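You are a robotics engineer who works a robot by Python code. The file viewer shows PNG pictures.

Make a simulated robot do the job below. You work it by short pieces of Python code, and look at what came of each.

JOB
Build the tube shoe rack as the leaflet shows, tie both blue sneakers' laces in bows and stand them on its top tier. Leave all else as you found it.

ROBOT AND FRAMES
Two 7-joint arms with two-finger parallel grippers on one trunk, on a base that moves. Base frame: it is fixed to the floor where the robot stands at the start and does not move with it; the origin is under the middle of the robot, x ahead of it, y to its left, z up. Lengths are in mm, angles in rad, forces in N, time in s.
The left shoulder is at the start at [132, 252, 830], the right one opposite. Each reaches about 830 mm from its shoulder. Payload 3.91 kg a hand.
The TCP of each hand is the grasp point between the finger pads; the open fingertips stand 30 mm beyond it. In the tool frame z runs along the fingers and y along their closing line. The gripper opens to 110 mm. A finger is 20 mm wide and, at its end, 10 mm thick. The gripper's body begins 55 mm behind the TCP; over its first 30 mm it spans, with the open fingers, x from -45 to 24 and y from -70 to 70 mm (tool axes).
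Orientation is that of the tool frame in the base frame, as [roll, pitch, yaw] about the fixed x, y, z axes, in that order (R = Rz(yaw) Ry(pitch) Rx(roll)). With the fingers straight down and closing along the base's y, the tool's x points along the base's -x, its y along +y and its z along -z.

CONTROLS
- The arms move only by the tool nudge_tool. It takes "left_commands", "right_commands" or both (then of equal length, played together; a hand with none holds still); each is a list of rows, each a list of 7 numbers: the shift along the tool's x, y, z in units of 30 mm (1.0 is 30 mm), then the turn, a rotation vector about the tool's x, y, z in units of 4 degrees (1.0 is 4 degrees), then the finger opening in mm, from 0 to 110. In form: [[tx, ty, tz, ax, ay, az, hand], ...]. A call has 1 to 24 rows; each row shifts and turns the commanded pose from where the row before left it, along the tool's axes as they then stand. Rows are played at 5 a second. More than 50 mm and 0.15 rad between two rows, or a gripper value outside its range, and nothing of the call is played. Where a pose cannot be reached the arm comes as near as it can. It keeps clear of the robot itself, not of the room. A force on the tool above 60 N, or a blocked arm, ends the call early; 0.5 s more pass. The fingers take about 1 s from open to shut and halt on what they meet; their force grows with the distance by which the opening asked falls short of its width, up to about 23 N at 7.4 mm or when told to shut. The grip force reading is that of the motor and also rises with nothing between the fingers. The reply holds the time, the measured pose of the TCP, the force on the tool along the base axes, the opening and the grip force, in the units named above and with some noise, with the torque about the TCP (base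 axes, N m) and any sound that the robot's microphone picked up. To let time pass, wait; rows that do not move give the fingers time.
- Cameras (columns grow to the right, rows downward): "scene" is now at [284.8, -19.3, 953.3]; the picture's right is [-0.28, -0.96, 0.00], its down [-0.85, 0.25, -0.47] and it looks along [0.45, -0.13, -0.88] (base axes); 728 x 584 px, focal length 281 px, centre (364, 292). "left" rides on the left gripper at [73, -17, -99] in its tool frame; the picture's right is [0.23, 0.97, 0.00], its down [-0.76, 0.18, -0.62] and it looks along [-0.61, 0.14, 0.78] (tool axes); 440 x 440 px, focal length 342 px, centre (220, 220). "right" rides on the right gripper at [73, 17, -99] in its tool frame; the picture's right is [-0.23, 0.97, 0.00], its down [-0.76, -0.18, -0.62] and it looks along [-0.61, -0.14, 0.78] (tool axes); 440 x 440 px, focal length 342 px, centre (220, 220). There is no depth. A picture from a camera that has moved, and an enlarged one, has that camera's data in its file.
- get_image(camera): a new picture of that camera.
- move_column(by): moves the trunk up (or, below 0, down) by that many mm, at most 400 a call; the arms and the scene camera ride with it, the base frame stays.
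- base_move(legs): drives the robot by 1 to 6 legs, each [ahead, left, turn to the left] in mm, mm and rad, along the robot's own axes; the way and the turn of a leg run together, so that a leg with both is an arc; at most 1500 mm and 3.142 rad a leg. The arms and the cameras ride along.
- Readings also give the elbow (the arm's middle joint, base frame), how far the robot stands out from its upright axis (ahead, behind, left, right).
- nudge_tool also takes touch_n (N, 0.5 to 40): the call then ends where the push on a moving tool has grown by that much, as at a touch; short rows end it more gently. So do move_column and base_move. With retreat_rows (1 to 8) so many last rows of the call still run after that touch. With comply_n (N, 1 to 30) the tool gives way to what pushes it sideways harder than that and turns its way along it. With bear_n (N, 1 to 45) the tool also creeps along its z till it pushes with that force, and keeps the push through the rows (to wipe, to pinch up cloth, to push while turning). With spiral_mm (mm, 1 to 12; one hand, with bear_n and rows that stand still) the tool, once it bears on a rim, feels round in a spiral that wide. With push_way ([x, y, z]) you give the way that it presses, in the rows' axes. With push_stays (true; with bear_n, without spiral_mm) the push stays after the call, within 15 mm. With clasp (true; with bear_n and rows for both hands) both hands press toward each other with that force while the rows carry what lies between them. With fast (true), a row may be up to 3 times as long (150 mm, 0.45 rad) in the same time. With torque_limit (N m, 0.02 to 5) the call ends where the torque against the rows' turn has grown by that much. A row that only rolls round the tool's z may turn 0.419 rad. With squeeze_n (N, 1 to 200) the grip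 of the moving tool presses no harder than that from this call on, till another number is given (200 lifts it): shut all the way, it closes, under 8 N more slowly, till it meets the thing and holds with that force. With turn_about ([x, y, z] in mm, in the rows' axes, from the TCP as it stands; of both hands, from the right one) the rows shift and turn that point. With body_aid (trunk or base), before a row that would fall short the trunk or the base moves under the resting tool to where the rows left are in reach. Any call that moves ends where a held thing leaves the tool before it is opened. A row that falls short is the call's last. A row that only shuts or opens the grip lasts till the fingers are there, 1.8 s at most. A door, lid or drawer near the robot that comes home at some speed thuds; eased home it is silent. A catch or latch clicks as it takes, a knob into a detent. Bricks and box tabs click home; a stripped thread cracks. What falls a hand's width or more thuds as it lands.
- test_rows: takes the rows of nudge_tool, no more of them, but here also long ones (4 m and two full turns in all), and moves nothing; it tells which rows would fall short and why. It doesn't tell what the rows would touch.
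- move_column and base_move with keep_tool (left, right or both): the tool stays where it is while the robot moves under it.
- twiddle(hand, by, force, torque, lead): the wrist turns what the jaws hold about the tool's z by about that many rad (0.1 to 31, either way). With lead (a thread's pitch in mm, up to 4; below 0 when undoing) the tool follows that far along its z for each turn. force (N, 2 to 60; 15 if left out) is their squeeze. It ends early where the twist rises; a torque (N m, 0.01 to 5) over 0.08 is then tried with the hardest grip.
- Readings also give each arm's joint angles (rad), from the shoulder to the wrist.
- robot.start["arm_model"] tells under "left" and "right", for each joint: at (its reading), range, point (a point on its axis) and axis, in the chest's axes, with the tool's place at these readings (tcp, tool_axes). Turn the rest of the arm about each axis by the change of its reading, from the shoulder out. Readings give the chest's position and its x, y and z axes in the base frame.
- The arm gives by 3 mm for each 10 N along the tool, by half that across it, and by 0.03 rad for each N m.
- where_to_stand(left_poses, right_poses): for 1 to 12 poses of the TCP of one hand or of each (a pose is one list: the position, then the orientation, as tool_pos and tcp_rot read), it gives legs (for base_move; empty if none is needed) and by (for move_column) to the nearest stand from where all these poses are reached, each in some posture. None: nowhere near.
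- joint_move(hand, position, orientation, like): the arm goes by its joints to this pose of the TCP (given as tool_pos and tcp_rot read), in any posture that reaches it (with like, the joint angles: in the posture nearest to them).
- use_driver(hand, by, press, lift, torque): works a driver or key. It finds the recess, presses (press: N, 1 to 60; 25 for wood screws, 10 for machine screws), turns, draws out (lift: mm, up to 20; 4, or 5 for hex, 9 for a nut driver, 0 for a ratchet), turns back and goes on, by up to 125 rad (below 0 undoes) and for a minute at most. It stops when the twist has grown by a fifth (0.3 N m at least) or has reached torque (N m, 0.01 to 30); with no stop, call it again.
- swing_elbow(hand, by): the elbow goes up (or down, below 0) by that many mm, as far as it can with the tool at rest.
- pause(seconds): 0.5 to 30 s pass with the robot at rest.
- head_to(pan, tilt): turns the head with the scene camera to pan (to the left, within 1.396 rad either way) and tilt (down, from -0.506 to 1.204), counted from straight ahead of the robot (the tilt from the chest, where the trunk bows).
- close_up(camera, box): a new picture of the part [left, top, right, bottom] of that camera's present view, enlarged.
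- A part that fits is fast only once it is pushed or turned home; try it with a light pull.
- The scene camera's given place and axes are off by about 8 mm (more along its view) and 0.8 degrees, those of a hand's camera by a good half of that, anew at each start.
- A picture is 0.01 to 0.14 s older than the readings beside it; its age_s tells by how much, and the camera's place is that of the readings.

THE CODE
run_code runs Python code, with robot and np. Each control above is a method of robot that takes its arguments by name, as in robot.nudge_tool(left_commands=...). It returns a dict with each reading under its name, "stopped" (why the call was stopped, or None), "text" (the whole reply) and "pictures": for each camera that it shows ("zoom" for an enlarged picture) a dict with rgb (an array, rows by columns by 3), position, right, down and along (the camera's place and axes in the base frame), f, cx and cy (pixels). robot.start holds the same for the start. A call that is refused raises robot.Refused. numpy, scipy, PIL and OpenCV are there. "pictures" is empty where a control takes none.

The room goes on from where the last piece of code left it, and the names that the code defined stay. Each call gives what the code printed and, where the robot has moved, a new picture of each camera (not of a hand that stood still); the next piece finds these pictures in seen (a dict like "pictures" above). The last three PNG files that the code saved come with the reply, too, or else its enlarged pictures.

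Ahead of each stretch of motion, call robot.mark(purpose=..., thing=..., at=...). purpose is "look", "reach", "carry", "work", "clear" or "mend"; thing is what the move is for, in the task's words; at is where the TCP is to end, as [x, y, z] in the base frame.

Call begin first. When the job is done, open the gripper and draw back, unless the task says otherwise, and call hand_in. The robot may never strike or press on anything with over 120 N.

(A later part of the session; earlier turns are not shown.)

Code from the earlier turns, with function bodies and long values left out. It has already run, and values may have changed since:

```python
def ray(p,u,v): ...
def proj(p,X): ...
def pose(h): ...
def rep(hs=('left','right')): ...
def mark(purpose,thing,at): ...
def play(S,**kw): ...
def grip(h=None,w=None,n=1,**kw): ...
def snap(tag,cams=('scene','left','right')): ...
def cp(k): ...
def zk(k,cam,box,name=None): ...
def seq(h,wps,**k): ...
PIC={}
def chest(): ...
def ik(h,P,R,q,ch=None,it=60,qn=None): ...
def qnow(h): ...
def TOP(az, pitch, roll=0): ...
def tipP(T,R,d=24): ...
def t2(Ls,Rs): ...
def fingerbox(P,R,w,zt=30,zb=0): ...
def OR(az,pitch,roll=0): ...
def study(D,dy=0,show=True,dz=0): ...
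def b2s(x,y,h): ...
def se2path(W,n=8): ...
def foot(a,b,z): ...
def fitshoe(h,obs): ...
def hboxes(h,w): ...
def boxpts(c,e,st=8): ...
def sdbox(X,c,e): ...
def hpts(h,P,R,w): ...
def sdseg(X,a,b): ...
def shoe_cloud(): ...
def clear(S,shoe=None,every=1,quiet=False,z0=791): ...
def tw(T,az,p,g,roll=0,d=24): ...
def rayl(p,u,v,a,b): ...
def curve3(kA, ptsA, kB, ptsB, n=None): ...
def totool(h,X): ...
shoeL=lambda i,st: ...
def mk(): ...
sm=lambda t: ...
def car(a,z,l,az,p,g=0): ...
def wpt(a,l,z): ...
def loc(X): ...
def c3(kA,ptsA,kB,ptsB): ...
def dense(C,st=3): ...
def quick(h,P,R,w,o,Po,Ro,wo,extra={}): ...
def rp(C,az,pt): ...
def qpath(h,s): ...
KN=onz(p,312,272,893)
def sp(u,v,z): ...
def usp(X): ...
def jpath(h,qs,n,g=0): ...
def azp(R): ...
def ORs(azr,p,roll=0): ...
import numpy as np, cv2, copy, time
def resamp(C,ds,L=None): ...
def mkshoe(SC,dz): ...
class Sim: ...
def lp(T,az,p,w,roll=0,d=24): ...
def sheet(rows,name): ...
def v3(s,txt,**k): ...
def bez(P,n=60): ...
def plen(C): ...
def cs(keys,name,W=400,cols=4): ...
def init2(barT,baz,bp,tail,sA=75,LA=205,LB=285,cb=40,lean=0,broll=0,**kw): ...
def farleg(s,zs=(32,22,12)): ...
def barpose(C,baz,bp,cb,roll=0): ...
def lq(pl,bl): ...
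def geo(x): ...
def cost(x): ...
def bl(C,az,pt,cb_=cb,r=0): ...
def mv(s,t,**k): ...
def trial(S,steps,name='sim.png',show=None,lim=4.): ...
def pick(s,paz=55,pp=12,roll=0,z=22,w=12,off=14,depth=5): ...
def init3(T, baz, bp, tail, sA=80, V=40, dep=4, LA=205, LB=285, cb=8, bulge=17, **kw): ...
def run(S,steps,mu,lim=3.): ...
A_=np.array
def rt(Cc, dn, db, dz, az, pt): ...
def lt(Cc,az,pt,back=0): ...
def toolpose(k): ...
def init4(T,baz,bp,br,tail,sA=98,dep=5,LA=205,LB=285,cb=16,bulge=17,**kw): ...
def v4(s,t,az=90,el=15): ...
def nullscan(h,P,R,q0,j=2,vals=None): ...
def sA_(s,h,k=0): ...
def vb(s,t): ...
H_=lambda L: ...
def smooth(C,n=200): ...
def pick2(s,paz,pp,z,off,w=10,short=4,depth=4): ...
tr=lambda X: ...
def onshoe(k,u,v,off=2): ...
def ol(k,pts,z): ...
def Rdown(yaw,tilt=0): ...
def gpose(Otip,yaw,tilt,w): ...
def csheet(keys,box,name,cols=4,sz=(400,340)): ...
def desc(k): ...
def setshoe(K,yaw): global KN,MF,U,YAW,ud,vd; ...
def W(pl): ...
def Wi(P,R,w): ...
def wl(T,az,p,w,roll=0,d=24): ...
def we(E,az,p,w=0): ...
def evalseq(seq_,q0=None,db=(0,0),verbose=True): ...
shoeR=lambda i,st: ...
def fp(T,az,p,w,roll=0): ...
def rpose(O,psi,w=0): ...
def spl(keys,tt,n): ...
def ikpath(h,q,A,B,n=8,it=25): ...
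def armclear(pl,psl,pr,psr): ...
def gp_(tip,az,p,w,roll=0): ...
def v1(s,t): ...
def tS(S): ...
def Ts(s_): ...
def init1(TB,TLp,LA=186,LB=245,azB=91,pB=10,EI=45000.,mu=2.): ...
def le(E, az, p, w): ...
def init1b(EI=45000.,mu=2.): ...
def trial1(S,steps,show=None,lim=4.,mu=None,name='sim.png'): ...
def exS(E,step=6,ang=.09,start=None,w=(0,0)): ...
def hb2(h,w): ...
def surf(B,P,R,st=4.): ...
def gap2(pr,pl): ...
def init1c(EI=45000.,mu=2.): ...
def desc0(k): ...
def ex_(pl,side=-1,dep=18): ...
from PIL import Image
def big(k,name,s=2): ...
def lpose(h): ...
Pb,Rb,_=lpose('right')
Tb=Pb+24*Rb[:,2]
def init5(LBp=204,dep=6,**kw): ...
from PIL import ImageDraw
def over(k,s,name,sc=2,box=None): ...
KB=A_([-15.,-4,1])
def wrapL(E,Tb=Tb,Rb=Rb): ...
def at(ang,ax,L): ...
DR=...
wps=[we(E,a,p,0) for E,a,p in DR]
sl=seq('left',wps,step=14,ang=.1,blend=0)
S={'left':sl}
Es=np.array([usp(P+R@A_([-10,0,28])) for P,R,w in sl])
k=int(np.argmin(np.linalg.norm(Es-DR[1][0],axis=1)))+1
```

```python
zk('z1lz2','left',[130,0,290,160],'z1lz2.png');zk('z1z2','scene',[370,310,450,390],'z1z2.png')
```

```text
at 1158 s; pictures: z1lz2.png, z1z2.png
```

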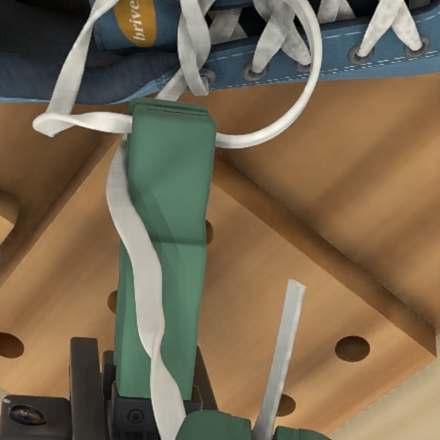

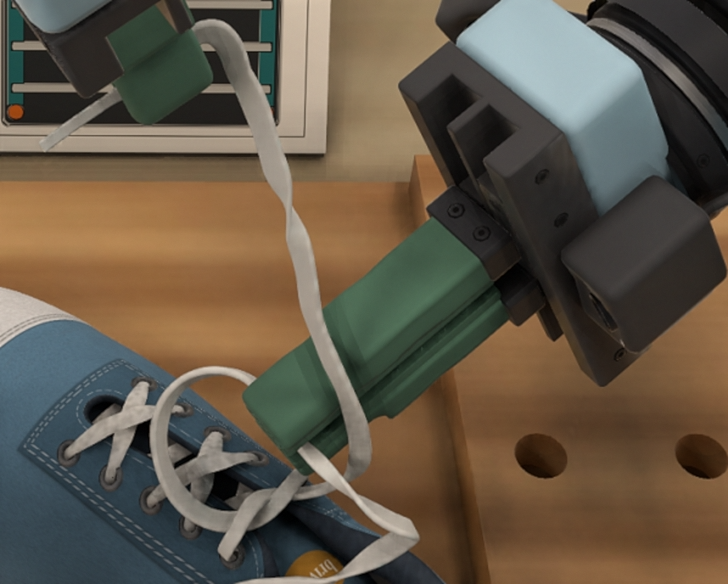

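```python
ptsS=[(300,494),(345,480),(360,455),(352,410),(335,370),(315,325),(303,270),(290,215),(272,160),(253,100),(235,50),(215,30)]
ptsL=[(165,95),(135,125),(120,160),(118,195),(130,228),(146,265),(150,310),(155,355),(168,400),(178,440)]
X=c3('z1z2',ptsS[1:10],'z1lz2',ptsL);Xl=usp(X);print(Xl)
print('bar frame',np.round((Xl-Tb)@Rb,1))
def dots(k,Xs,name,col='red'):
    p=cp(k);im=Image.fromarray(np.array(p['rgb']).astype(np.uint8));d=ImageDraw.Draw(im)
    for uv in proj(p,Xs): d.ellipse([uv[0]-2,uv[1]-2,uv[0]+2,uv[1]+2],fill=col)
    im.save(name)
P,R=pose('right');Pl,Rl=pose('left')
cor=[P+R@A_([x,y,z]) for x in(-10,10) for y in(-11.3,11.3) for z in(30,18)]
cl=[Pl+Rl@A_([x,y,z]) for x in(-10,10) for y in(-11,11) for z in(30,)]
dots('z1z2',np.array(cor+cl+[KN,sp(*KB)]),'a.png');dots('z1lz2',np.array(cor+[KN,sp(*KB)]),'b.png')
```

```text
res [0.2, 0.0, 0.2, 0.4, 0.0, 0.2, 0.2, 0.2, 10.2]
[[-12.3 -16.3  19.7]
 [-14.  -18.7  33.2]
 [-11.6 -15.1  53.8]
 [ -8.7  -9.5  69.7]
 [ -5.9  -3.1  86.5]
 [ -3.7   1.5 108.1]
 [ -1.7   6.3 127.8]
 [  0.7  12.  146.1]
 [  5.7  16.9 161. ]]
bar frame [[ -7.2 -28.8  -4.2]
 [-11.3 -17.6 -11.2]
 [-11.9   2.9 -15.9]
 [ -9.9  19.8 -18.1]
 [ -7.4  37.6 -20.5]
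 [ -7.1  59.2 -25.6]
 [ -6.3  79.1 -30.2]
 [ -4.6  98.  -33.6]
 [ -3.7 114.4 -33.7]]
at 1158 s; pictures: a.png, b.png
```

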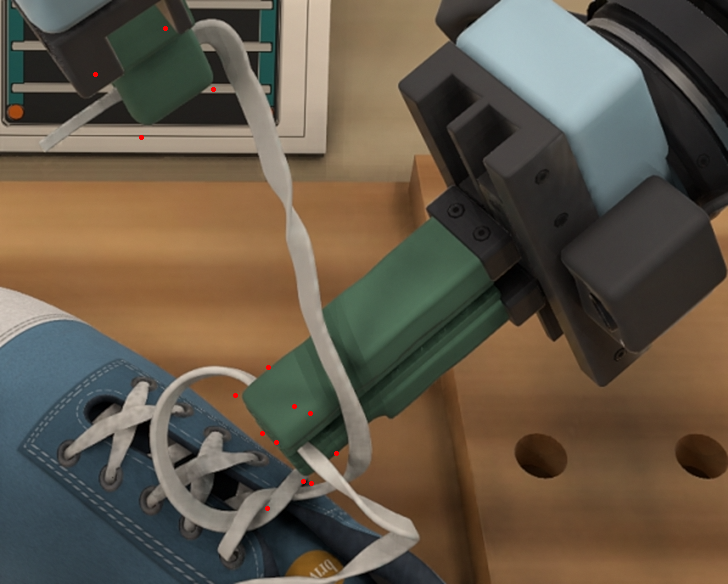

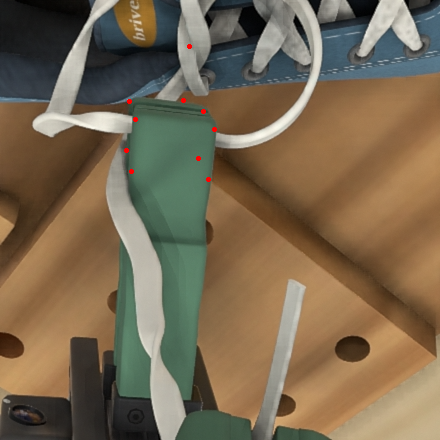

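```python
E=at(-3,-10,199);print(E.round(),wrapL(E))
S={'left':seq('left',[we(E,108,72)],step=7,ang=.1)};print(len(S['left']))
play(S,touch_n=2.5);rep()
snap('z2');zk('z2rz','right',[170,30,400,260],'z2rz.png');zk('z2lz','left',[130,0,290,160],'z2lz.png');zk('z2z','scene',[360,305,450,395],'z2z.png')
```

```text
[ 40.  27. 186.] (199.0, [5.6, 7.1])
5
left P [ 740.41  356.74 1102.  ] z [0.143, -0.272, -0.951] y [0.891, 0.454, 0.004] F [ 0.36  0.06 -0.3 ] T [-0.0, -0.01, 0.0] w 2.1 gf 23.6 q [1.44, 0.28, -1.11, 1.82, 1.26, -1.7, 0.3]
right P [771.5  273.32 945.3 ] z [-0.502, 0.783, -0.369] y [0.046, -0.401, -0.915] F [-0.13 -0.05 -0.3 ] T [-0.0, -0.01, -0.01] w 2.7 gf 23.1 q [0.89, 0.2, -0.44, 1.04, 1.63, -1.89, -3.01]
t 1159.6 stopped None []
at 1160 s; pictures: scene, left, z2rz.png, z2lz.png, z2z.png
```

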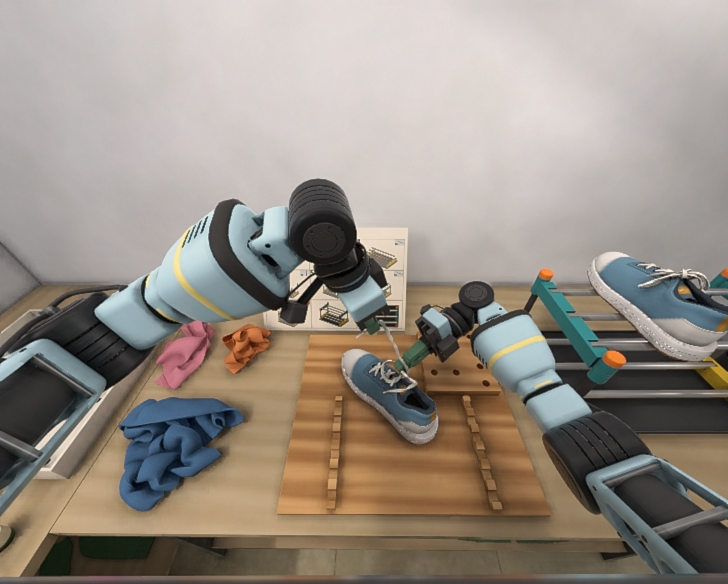

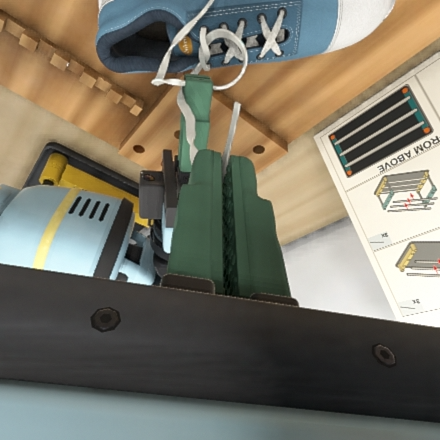

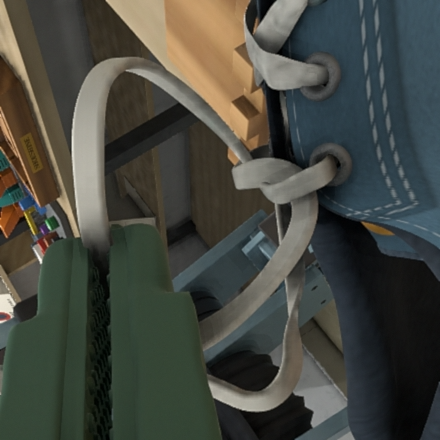

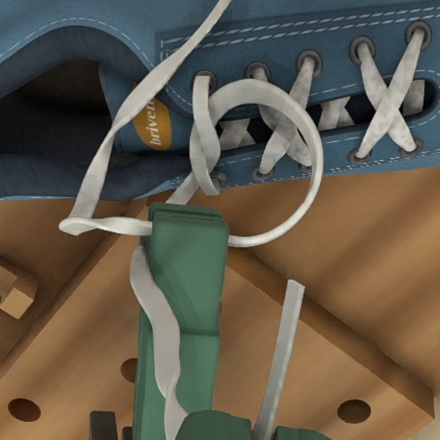

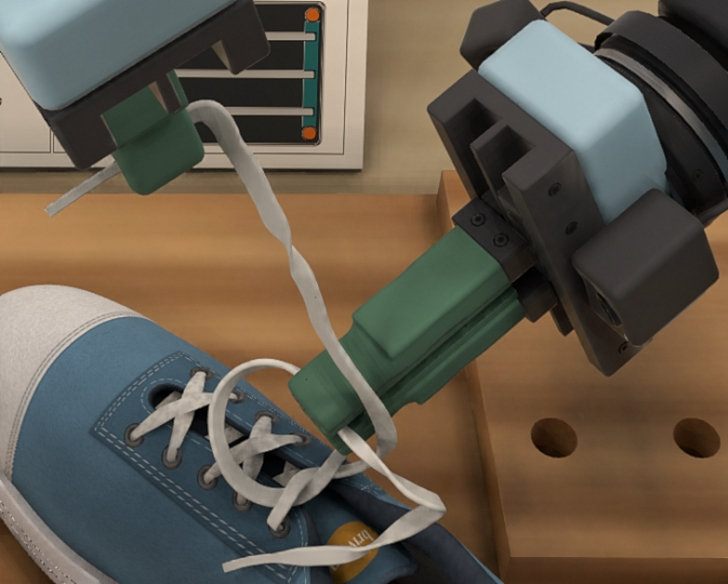

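```python
ptsS=[(383,450),(381,425),(370,400),(350,372),(328,338),(310,295),(292,250),(270,210),(250,170)]
ptsL=[(185,192),(160,225),(143,250),(140,275),(150,302),(164,330),(167,360),(170,395),(178,425),(182,440)]
X=c3('z2z',ptsS,'z2lz',ptsL);Xl=usp(X);print(Xl)
print('bar frame',np.round((Xl-Tb)@Rb,1))
Pl,Rl=pose('left');p=cp('z2z')
# lace in the pads' mid plane
def onplane(p,u,v,P,n): o,d=ray(p,u,v);return o+d*((P-o)@n)/(d@n)
for uv in [(192,108),(208,108),(225,125),(236,148),(250,170),(115,168),(48,212)]:
    X=onplane(p,*uv,Pl,Rl[:,1]);print(uv,np.round((X-Pl)@Rl,1),usp(X))
```

```text
res [0.0, 0.0, 0.0, 0.2, 0.2, 0.2, 0.2, 2.2, 11.0]
[[-13.4 -16.2  23.7]
 [ -9.1 -16.4  42.8]
 [ -5.2 -13.4  57.4]
 [  0.4  -8.5  72.9]
 [  5.5  -2.5  89. ]
 [ 10.2   2.4 109.3]
 [ 14.8   7.  130. ]
 [ 20.4  11.9 146.4]
 [ 27.1  15.8 158.8]]
bar frame [[ -7.5 -25.5  -6.6]
 [-12.   -6.7  -9.8]
 [-12.6   8.7 -11.1]
 [-12.   25.8 -10.8]
 [-10.3  43.7 -11. ]
 [-10.3  65.  -13.3]
 [-10.5  86.5 -15.9]
 [-10.1 104.5 -15.9]
 [-10.3 119.  -13.6]]
(192, 108) [-14.   0.  21.] [ 39.2  25.  193.4]
(208, 108) [-17.8   0.   24.7] [ 34.7  23.6 191. ]
(225, 125) [-20.2   0.   35.2] [ 29.5  21.9 181.7]
(236, 148) [-20.5   0.   47. ] [ 25.7  20.7 170.6]
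(250, 170) [-21.7  -0.   59.6] [ 20.9  19.2 159. ]
(115, 168) [10.5 -0.  25.2] [ 60.2  31.9 181.8]
(48, 212) [30.8  0.  25.9] [ 78.3  37.8 174.9]
at 1160 s; pictures: none, as the robot has not moved
```

```python
DR=[(at(6,-9,203),111,72),(at(20,-10,203),116,71),(at(35,-12,202),122,70),(at(50,-15,200),128,70),(at(65,-17,197),134,70),(at(80,-19,194),139,70),(at(95,-20,191),144,70),(at(110,-20,186),148,70),(A_([-62,58,-14.]),150,70)]
for E,a,p in DR: print(E.round(),wrapL(E))
sl=seq('left',[we(E,a,p,0) for E,a,p in DR],step=12,ang=.1,blend=0);print(len(sl))
S={'left':sl};clear(S,every=3);tS(S)
Es=np.array([usp(P+R@A_([-10,0,28])) for P,R,w in sl]);k=int(np.argmin(np.linalg.norm(Es-DR[4][0],axis=1)))+1;print(k)
play({'left':sl[:k]},touch_n=3);rep();REST=sl[k:]
snap('z3');zk('z3rz','right',[140,10,400,270],'z3rz.png');zk('z3lz','left',[0,0,300,300],'z3lz.png');zk('z3z','scene',[350,305,450,405],'z3z.png')
```

```text
[ 35.  50. 183.] (203.0, [5.4, 6.7])
[ 21.  80. 167.] (203.1, [5.6, 7.0])
[  3. 104. 142.] (202.0, [6.0, 7.6])
[-15. 118. 113.] (200.1, [6.5, 8.6])
[-31. 122.  81.] (197.0, [7.0, 9.3])
[-45. 116.  50.] (194.0, [7.4, 10.0])
[-55. 103.  22.] (191.1, [7.7, 10.4, 12.8])
[-59.  83.  -0.] (186.1, [7.8, 10.6, 13.1])
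[-62.  58. -14.] (181.2, [8.4, 11.6, 14.3])
27
arms 139.9@26  | fingers 64.1@26 rtipa/finb | hand-arm 67.4@26 rbody | hands 28.1@26 rcam/body | l_armz 231.6@26  | l_bench 153.0@26 cam | l_jmarg 32.3@0  | l_shoe 72.6@26 body | l_tipbench 79.3@26 tipb | l_tipshoe 13.9@26 tipb | rack 68.9@0 rarm
every row is in reach
16
left P [868.88 377.35 995.9 ] z [0.007, -0.336, -0.942] y [1.0, 0.009, 0.004] F [0.91 0.79 1.4 ] T [-0.03, 0.03, 0.04] w 2.1 gf 23.5 q [1.38, 0.18, -1.14, 1.14, 1.31, -1.46, -0.72]
right P [771.55 273.19 945.2 ] z [-0.502, 0.783, -0.369] y [0.046, -0.401, -0.915] F [-0.01  0.45  0.3 ] T [-0.05, 0.01, 0.01] w 2.7 gf 23.2 q [0.89, 0.2, -0.44, 1.04, 1.63, -1.89, -3.0]
t 1167.3 stopped None []
at 1167 s; pictures: scene, left, z3rz.png, z3lz.png, z3z.png
```

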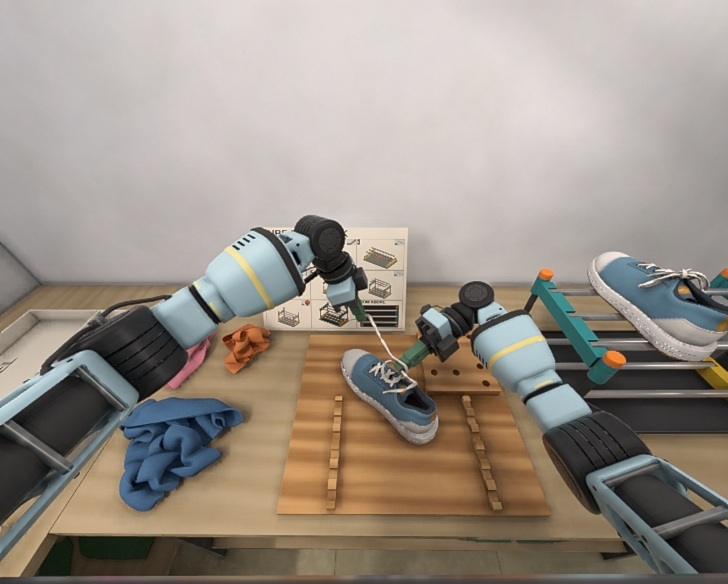

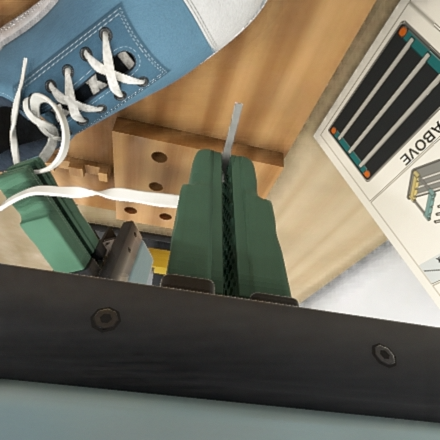

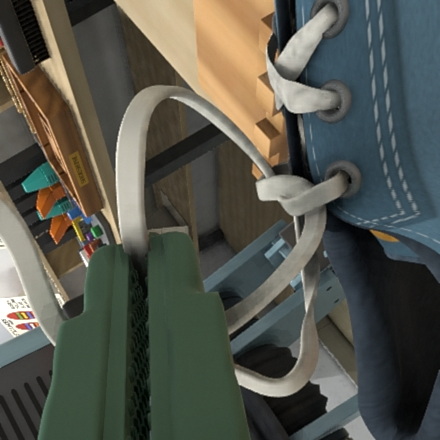

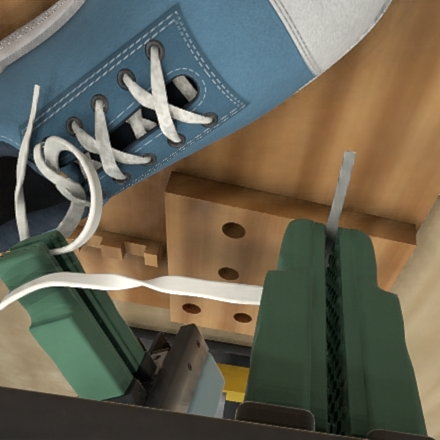

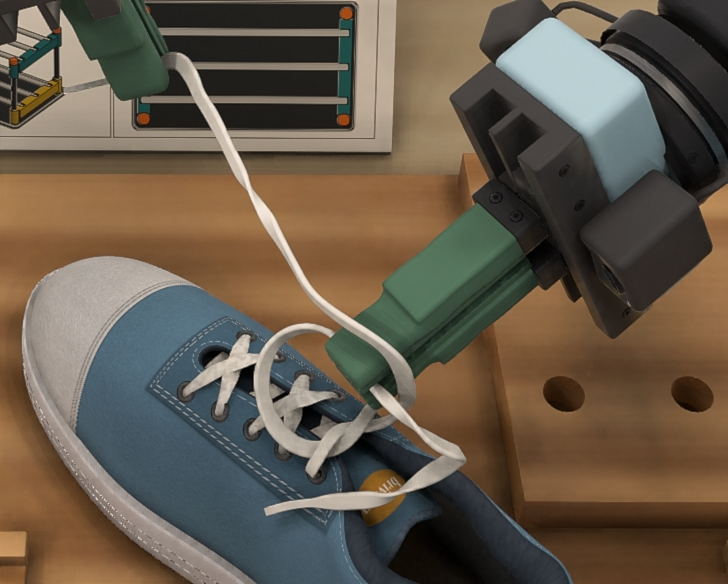

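```python
ptsS=[(405,405),(405,380),(392,355),(370,338),(345,322),(315,297),(285,250),(252,197),(225,140)]
ptsL=[(-10,315),(0,305),(20,288),(45,279),(75,278),(105,282),(140,284),(190,290),(260,295)]
X=c3('z3z',ptsS,'z3lz',ptsL);Xl=usp(X);print(Xl)
print('bar frame',np.round((Xl-Tb)@Rb,1))
X=c3('z3rz',[(62,330),(45,295),(28,255),(8,215)],'z3z',ptsS);Xl=usp(X);print(Xl)
print('bar frame',np.round((Xl-Tb)@Rb,1))
X=c3('z3rz',[(315,215),(308,255),(280,290),(235,322)],'z3z',[(365,428),(385,420),(403,410),(406,385),(398,362)]);Xl=usp(X);print(Xl)
print('bar frame',np.round((Xl-Tb)@Rb,1))
```

```text
res [8.6, 1.8, 0.0, 0.0, 0.0, 0.0, 0.2, 0.0, 0.2]
[[ -3.3 -22.2  48.3]
 [ -4.9 -18.   52.2]
 [ -0.4 -13.7  65.7]
 [  2.4  -6.   70.4]
 [  4.5   3.3  72.3]
 [  8.9  13.4  80.8]
 [ -6.5  39.8  67.3]
 [-13.   61.6  72. ]
 [-23.   84.7  76.1]]
bar frame [[-20.   -1.2  -7.8]
 [-16.2   2.9  -9.8]
 [-15.5  17.7  -9.9]
 [ -9.8  24.8  -7.6]
 [ -1.8  29.5  -4.5]
 [  5.2  41.2  -1.7]
 [ 36.6  30.6  -5.5]
 [ 58.3  38.2  -8.8]
 [ 82.2  44.5 -14.9]]
res [0.2, 0.2, 0.0, 0.6]
[[ 1.3 -0.9 67.9]
 [ 1.3  8.6 67. ]
 [-0.  18.7 65.4]
 [-3.5 28.4 64.5]]
bar frame [[-4.2 23.5 -6.6]
 [ 4.9 25.  -4.4]
 [15.1 25.6 -3. ]
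 [25.4 26.1 -4. ]]
res [0.0, 0.0, 1.2, 1.6]
[[ -9.6  -5.3   3.4]
 [-14.9 -10.8  10.9]
 [-12.9 -14.9  19.6]
 [ -6.4 -18.7  30.8]]
bar frame [[  5.1 -40.1   6.5]
 [  0.1 -36.3  -2.2]
 [ -5.7 -28.7  -4.4]
 [-12.9 -17.4  -3.4]]
at 1167 s; pictures: none, as the robot has not moved
```

```python
DR=[(at(73,-19,203),137,70),(at(85,-21,202),141,70),(at(97,-22,199),144,70),(at(110,-22,195),148,70),(A_([-66,64,-19.]),150,70)]
for E,a,p in DR: print(E.round(),wrapL(E))
sl=seq('left',[we(E,a,p,0) for E,a,p in DR],step=12,ang=.1,blend=0);print(len(sl))
S={'left':sl};b=clear(S,every=3);tS(S)
assert b['hands'][0]>15 and b['l_tipshoe'][0]>8
play(S,touch_n=3);rep()
snap('z4');zk('z4rz','right',[140,10,400,270],'z4rz.png');zk('z4z','scene',[350,315,450,415],'z4z.png')
```

```text
[-41. 127.  65.] (203.0, [7.2, 9.7])
[-52. 121.  40.] (202.1, [7.6, 10.3, 12.7])
[-60. 108.  17.] (199.1, [7.9, 10.8, 13.3])
[-64.  89.  -4.] (195.1, [8.0, 10.9, 13.5])
[-66.  64. -19.] (189.8, [8.3, 11.4, 14.1])
12
arms 140.2@11  | fingers 72.0@11 rfina/finb | hand-arm 69.5@11 rbody | hands 32.1@11 rcam/body | l_armz 226.6@11  | l_bench 148.0@11 cam | l_jmarg 30.7@11  | l_shoe 69.0@11 body | l_tipbench 74.3@11 tipb | l_tipshoe 15.9@11 tipb | rack 68.8@0 rarm
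every row is in reach
left P [857.28 312.9  899.9 ] z [-0.082, -0.327, -0.941] y [0.966, -0.26, 0.006] F [0.7  0.34 0.2 ] T [0.02, 0.01, 0.01] w 2.1 gf 22.7 q [1.31, -0.09, -1.19, 0.71, 1.29, -1.34, -1.15]
right P [771.51 273.1  945.3 ] z [-0.502, 0.783, -0.369] y [0.046, -0.401, -0.915] F [0.51 0.87 0.6 ] T [0.0, -0.01, -0.01] w 2.7 gf 22.8 q [0.89, 0.2, -0.44, 1.04, 1.63, -1.89, -3.0]
t 1172.9 stopped None []
at 1173 s; pictures: scene, left, z4rz.png, z4z.png
```

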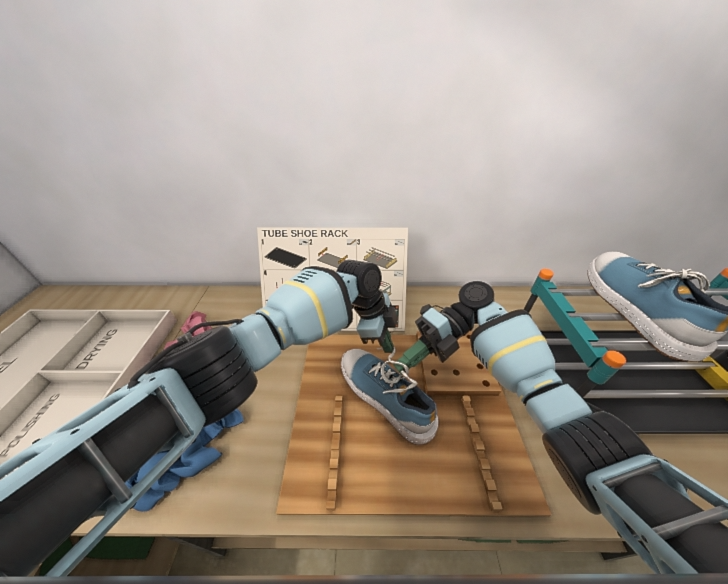

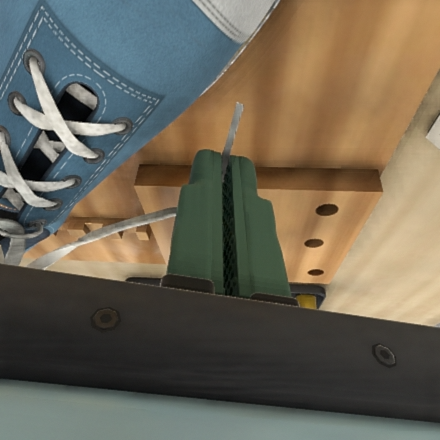

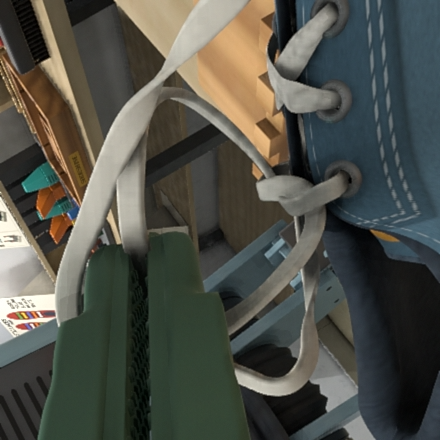

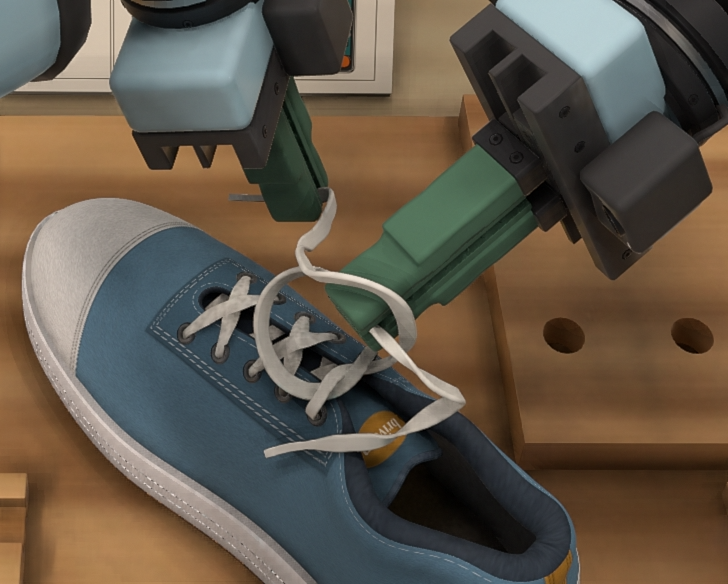

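```python
ptsS=[(408,340),(405,318),(390,297),(365,284),(335,277),(312,272),(302,258),(305,243),(322,228),(331,205)]
ptsR=[(68,322),(72,275),(88,225),(108,170),(135,120),(165,75),(190,40),(225,5)]
X=c3('z4rz',ptsR,'z4z',ptsS);Xl=usp(X);print(Xl)
print('bar frame',np.round((Xl-Tb)@Rb,1))
X=c3('z4l',[(32,266),(70,247),(120,228),(175,213)],'z4z',ptsS);Xl=usp(X);print(Xl)
print('bar frame',np.round((Xl-Tb)@Rb,1))
zk('z4z2','scene',[380,345,425,390],'z4z2.png');zk('z4lz','left',[0,150,200,350],'z4lz.png')
```

```text
res [0.4, 0.2, 0.2, 0.2, 0.0, 0.0, 0.0, 0.0]
[[  3.9  -1.   65.7]
 [  4.1   8.6  59.1]
 [  2.   17.4  50.1]
 [ -4.1  26.2  41. ]
 [-11.   32.8  32.6]
 [-17.8  37.5  25.4]
 [-22.3  40.7  20. ]
 [-24.8  42.8  12.6]]
bar frame [[ -4.7  22.3  -3.5]
 [  5.5  18.7   1. ]
 [ 15.9  12.    4.2]
 [ 27.3   3.9   3.8]
 [ 36.9  -4.3   1.9]
 [ 44.3 -11.9  -0.7]
 [ 49.5 -17.5  -2.1]
 [ 53.4 -24.5  -1.2]]
res [0.0, 0.0, 0.2, 0.2]
[[-12.6  25.7  26. ]
 [-23.8  24.4  12.9]
 [-34.   46.2   7.5]
 [-53.1  54.2  -5.8]]
bar frame [[ 31.6 -12.7   1.5]
 [ 35.6 -28.5  -4.1]
 [ 59.9 -31.3  -7. ]
 [ 74.9 -47.6 -17.8]]
at 1173 s; pictures: z4z2.png, z4lz.png
```

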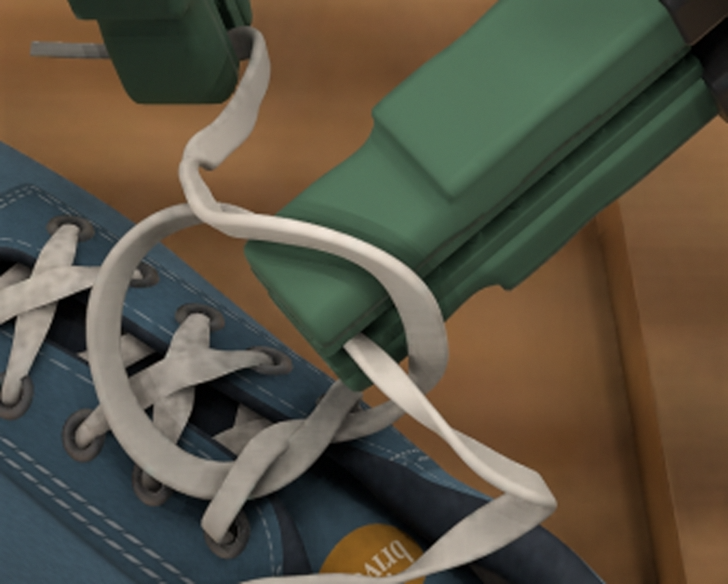

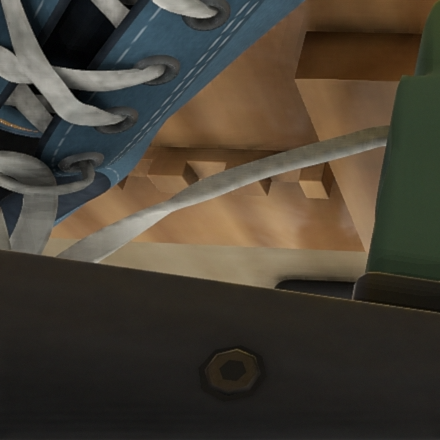

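```python
E=at(116,-38,202);print(E.round(),wrapL(E))
S={'left':seq('left',[we(E,150,70,0)],step=5,ang=.1)};b=clear(S,every=3);tS(S)
assert b['hands'][0]>12
play(S,touch_n=2.5);rep()
snap('z5');zk('z5rz','right',[140,10,400,270],'z5rz.png');zk('z5z2','scene',[380,340,430,390],'z5z2.png')
```

```text
[-82.  81.  -9.] (202.1, [10.9, 15.6, 19.7])
arms 140.6@0  | fingers 73.6@0 lfinb/fina | hand-arm 70.8@0 rbody | hands 29.7@6 ldark/cam | l_armz 227.4@0  | l_bench 148.9@0 cam | l_jmarg 16.8@6  | l_shoe 70.3@0 body | l_tipbench 75.2@0 tipa | l_tipshoe 18.0@0 tipb | rack 68.7@0 rarm
every row is in reach
left P [880.27 311.9  907.8 ] z [-0.084, -0.327, -0.941] y [0.965, -0.261, 0.004] F [-0.8  -0.29  0.6 ] T [0.02, -0.01, -0.04] w 2.1 gf 23.1 q [1.39, -0.22, -1.15, 0.41, 1.32, -1.33, -1.31]
right P [771.55 273.19 945.3 ] z [-0.502, 0.783, -0.369] y [0.046, -0.401, -0.915] F [ 0.59 -0.16 -0.6 ] T [-0.03, 0.01, 0.01] w 2.7 gf 22.8 q [0.89, 0.2, -0.44, 1.04, 1.63, -1.89, -3.01]
t 1174.6 stopped None []
at 1175 s; pictures: scene, left, z5rz.png, z5z2.png
```

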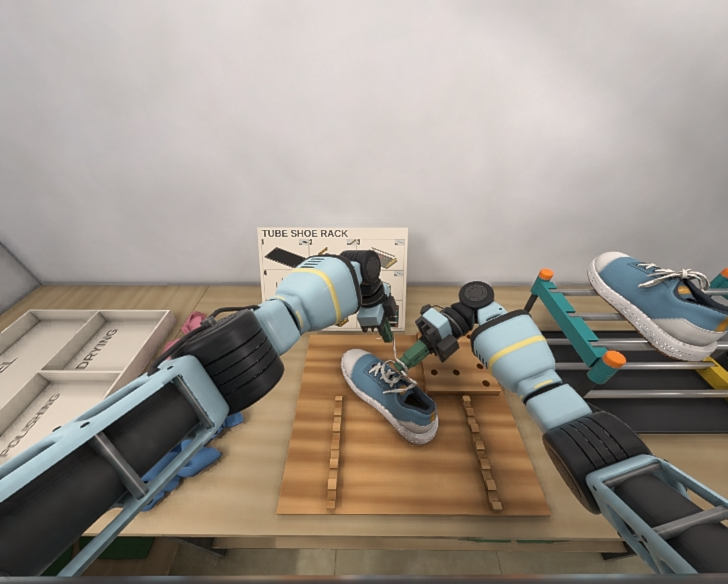

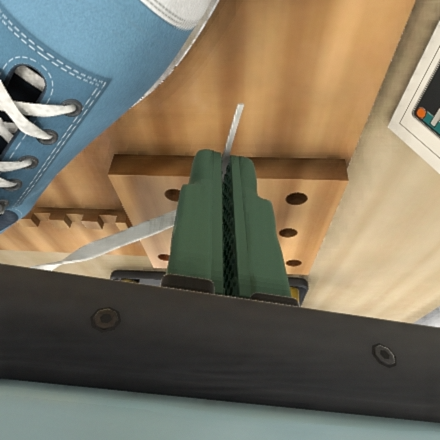

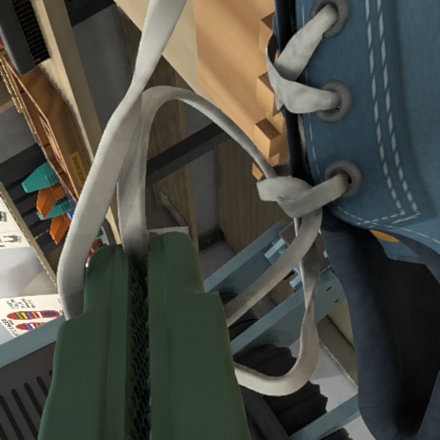

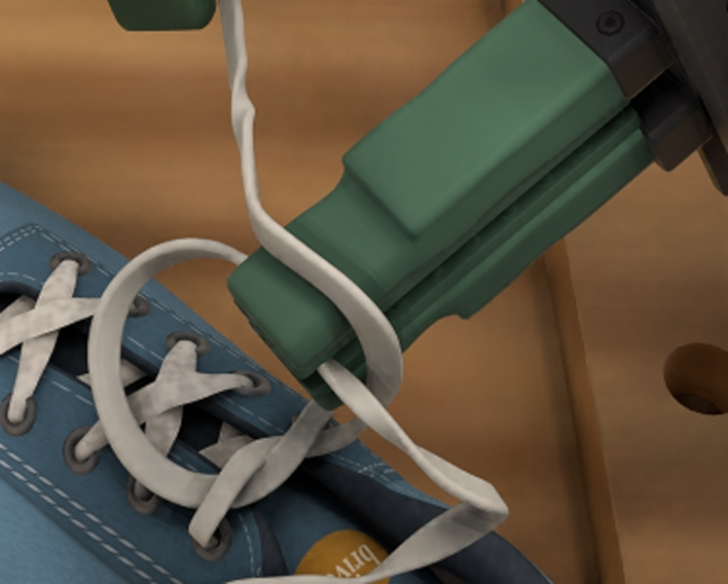

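```python
ks=[k for k in PIC if k[0] in 'rs' and len(k)<=5 and ('z' in k)];print(ks)
def contact(ks,name,w=300,n=5):
    ims=[]
    for k in ks:
        a=Image.fromarray(np.array(PIC[k]['rgb']).astype(np.uint8));a=a.resize((w,int(w*a.height/a.width)),Image.LANCZOS);b=Image.new('RGB',(w,w));b.paste(a);ImageDraw.Draw(b).text((3,3),k,fill='yellow');ims.append(np.array(b))
    while len(ims)%n: ims.append(np.zeros_like(ims[0]))
    Image.fromarray(np.vstack([np.hstack(ims[i:i+n]) for i in range(0,len(ims),n)])).save(name)
contact(ks[-40:-20],'a.png');contact(ks[-20:],'b.png')
```

```text
['r3z', 'r3lz', 'r3rz', 'r4z', 'r4lz', 'r5z', 'r6rz', 'r7z', 'r7rz', 'r7lz', 'r8z', 'r8rz', 'r8lz', 'r9z', 'r9lz', 's1z', 's1lz', 's1rz', 's2z', 's2lz', 's2rz', 's3z', 's3lz', 's3rz', 's4z', 's4lz', 's4rz', 's5z', 's5lz', 's6z', 's6lz', 's6rz', 's7z', 's7lz', 's7rz', 's8z', 's8rz', 's9z', 's9rz', 's9lz']
at 1175 s; pictures: a.png, b.png
```

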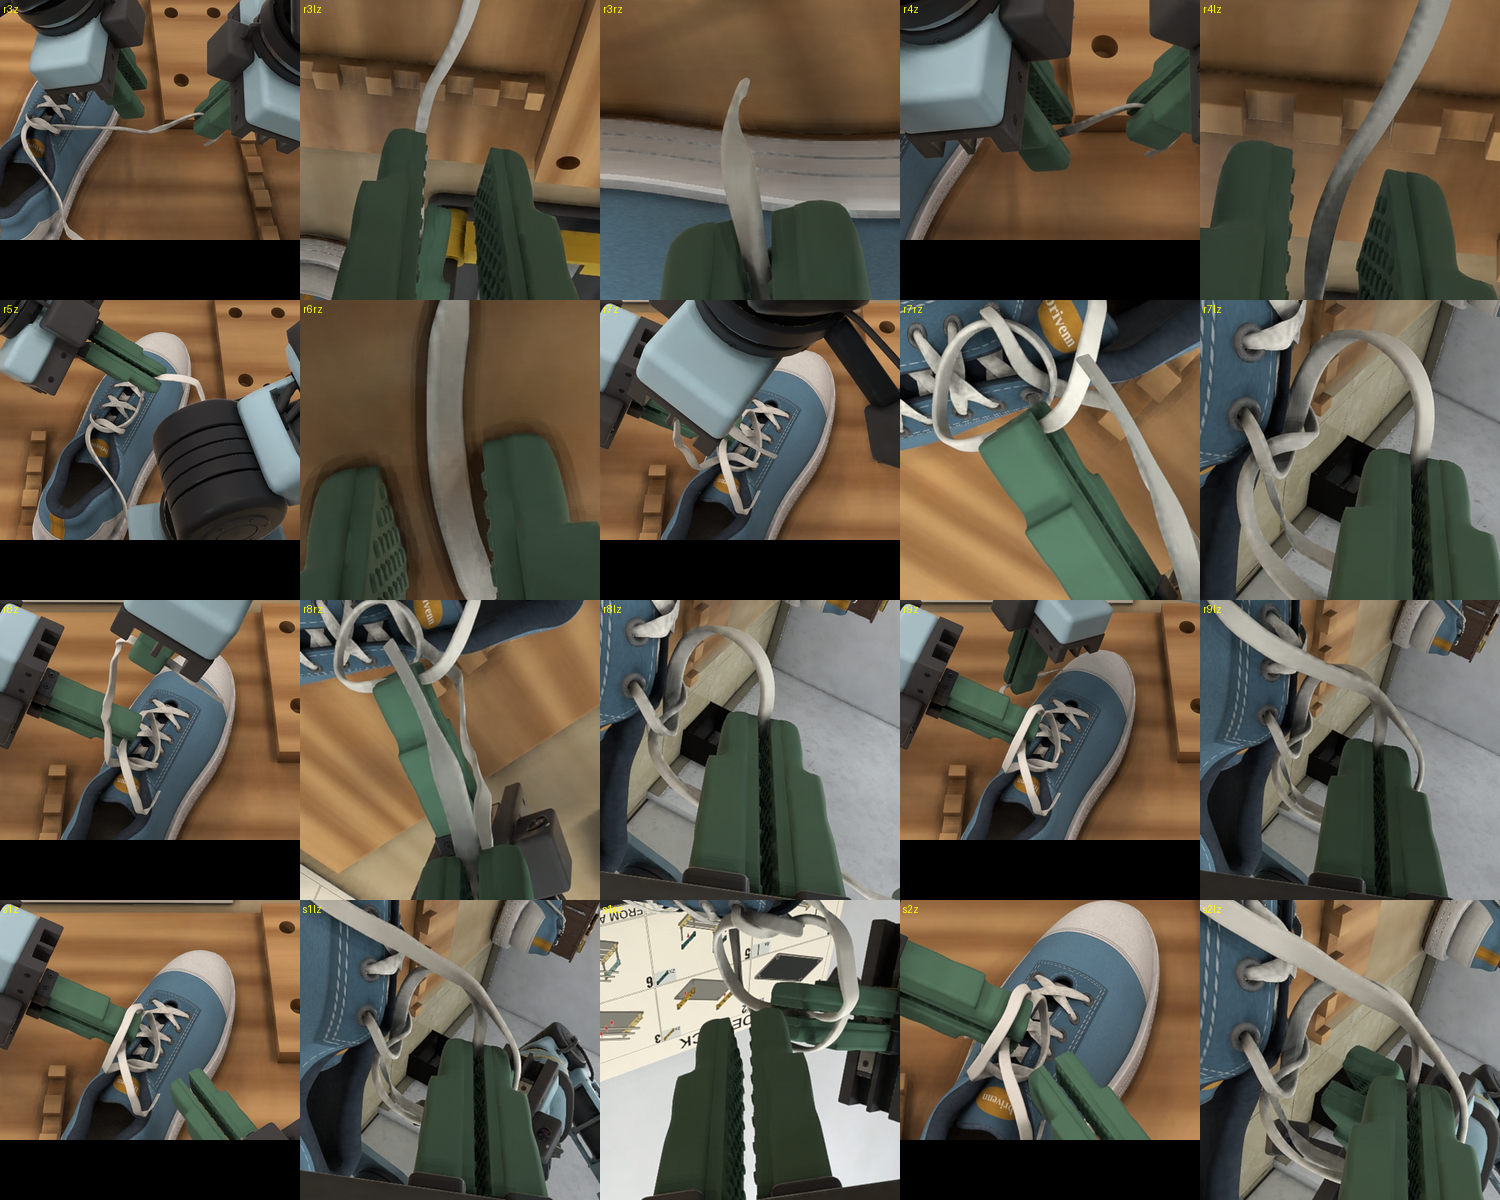

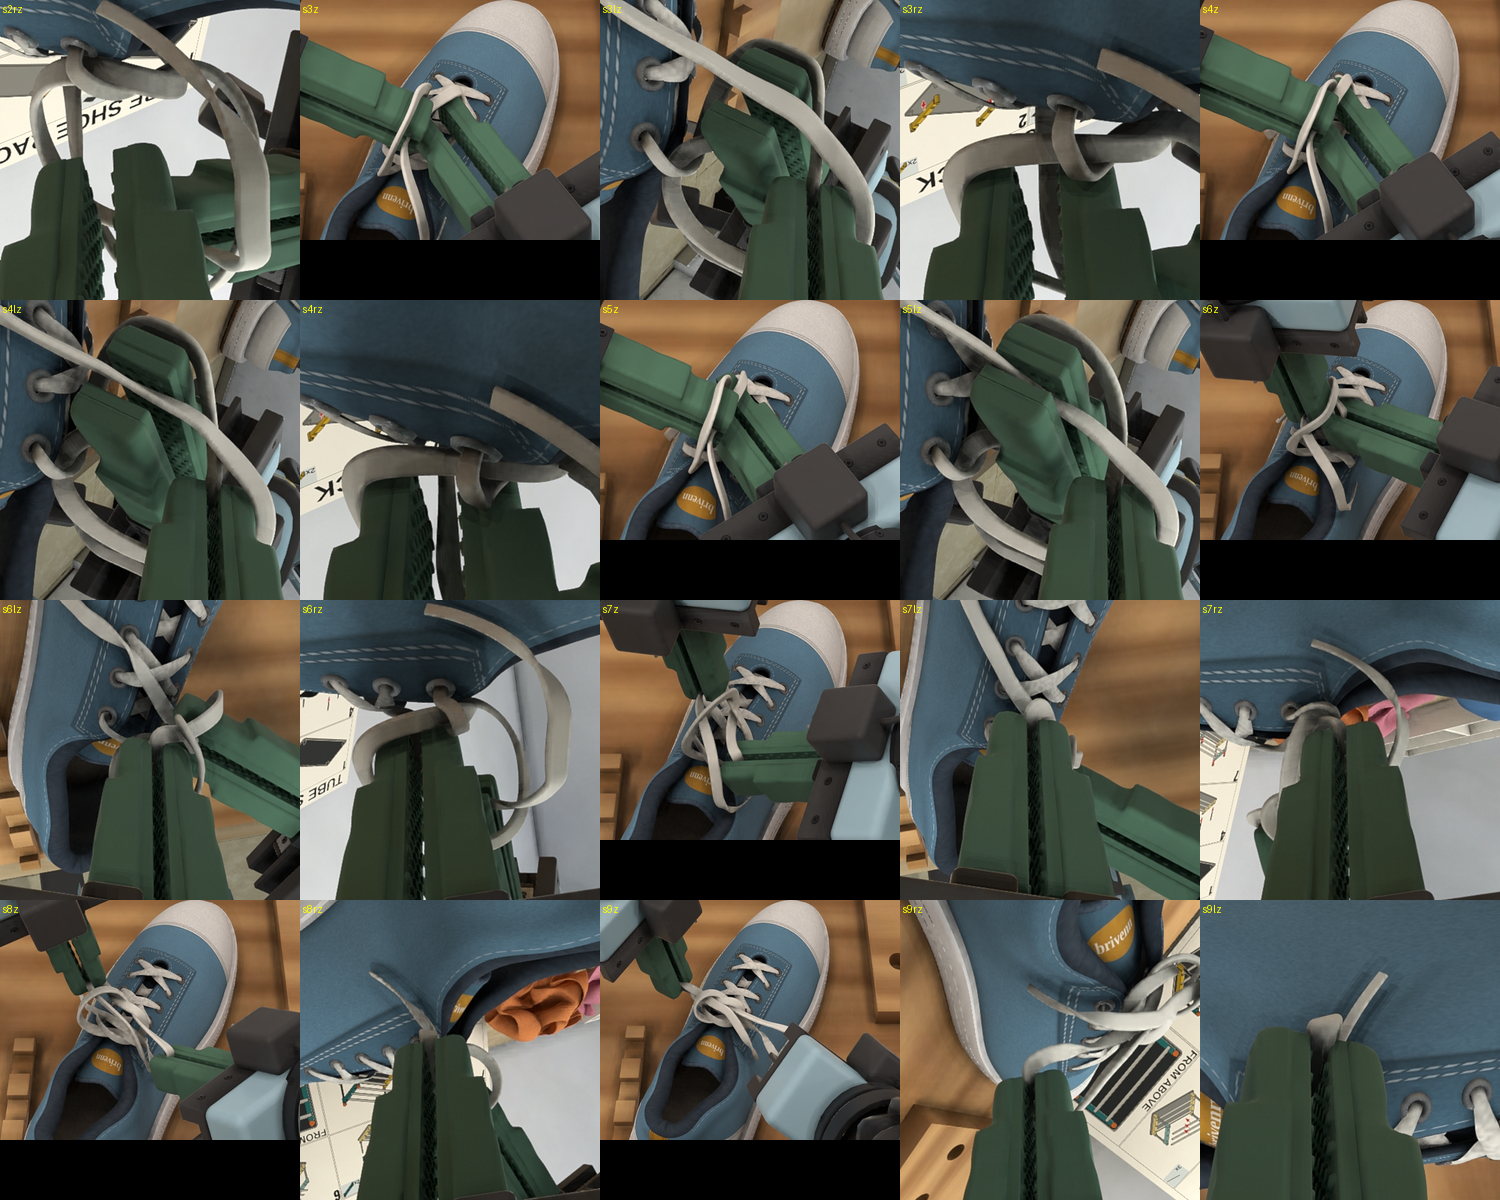

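```python
P,R=pose('left');T0=usp(P+24*R[:,2]);print(T0)
mark('clear','lace of the right blue sneaker',wl((-50,100,60),135,66,20)[0])
grip('left',24)
S={'left':seq('left',[wl(T0+[4,10,22],148,70,24),wl((-45,105,62),135,66,20)],step=14,ang=.12)};clear(S,every=2);tS(S)
play(S,touch_n=5);rep()
snap('z6');zk('z6rz','right',[140,10,400,270],'z6rz.png');zk('z6z2','scene',[370,335,430,395],'z6z2.png')
```

```text
[-76.6  91.3  -7.8]
arms 149.9@0  | fingers 77.5@6 rfinb/tipb | hand-arm 91.1@0 rbody | hands 36.0@0 rcam/dark | l_armz 243.3@0  | l_bench 164.8@0 cam | l_jmarg 20.0@0  | l_shoe 91.0@0 body | l_tipbench 91.1@0 tipb | l_tipshoe 33.5@0 tipb | rack 68.8@0 rarm
every row is in reach
left P [865.59 346.5  978.2 ] z [0.005, -0.404, -0.915] y [1.0, -0.001, 0.006] F [-0.25 -0.55 -0.4 ] T [0.0, -0.01, 0.01] w 20.6 gf 0.0 q [1.35, 0.13, -1.14, 1.08, 1.32, -1.38, -0.75]
right P [771.6  273.06 945.3 ] z [-0.502, 0.783, -0.369] y [0.046, -0.401, -0.915] F [-0.38 -0.82 -0.1 ] T [-0.02, -0.0, -0.02] w 2.7 gf 22.9 q [0.89, 0.2, -0.44, 1.03, 1.63, -1.89, -3.01]
t 1180.0 stopped None []
at 1180 s; pictures: scene, left, z6rz.png, z6z2.png
```

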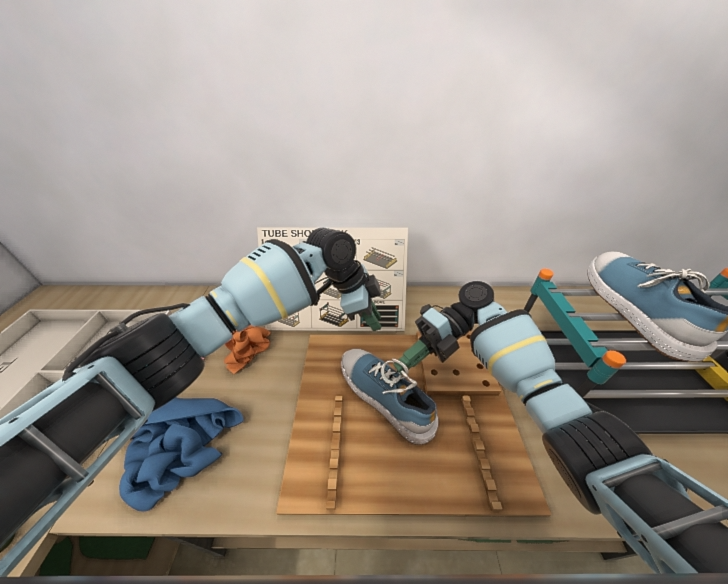

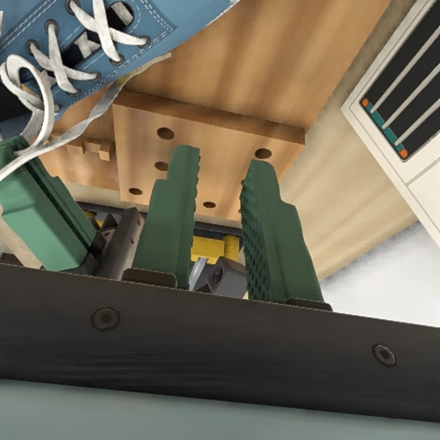

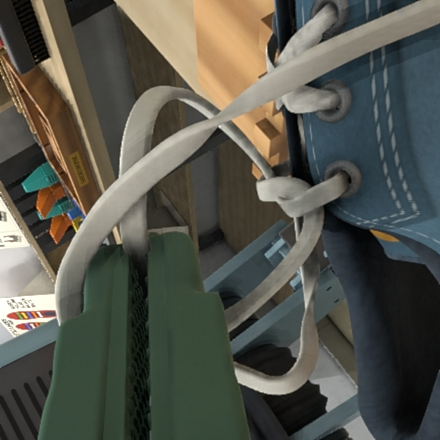

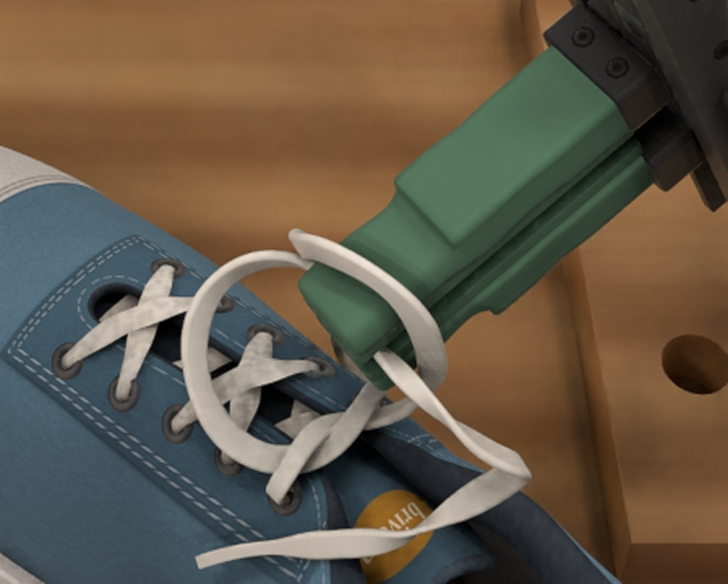

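```python
zk('z6lz','left',[0,25,190,215],'z6lz.png');zk('z6rz2','right',[180,0,440,260],'z6rz2.png')
big('z6r','a_r.png')
```

```text
at 1180 s; pictures: z6lz.png, z6rz2.png, a_r.png
```

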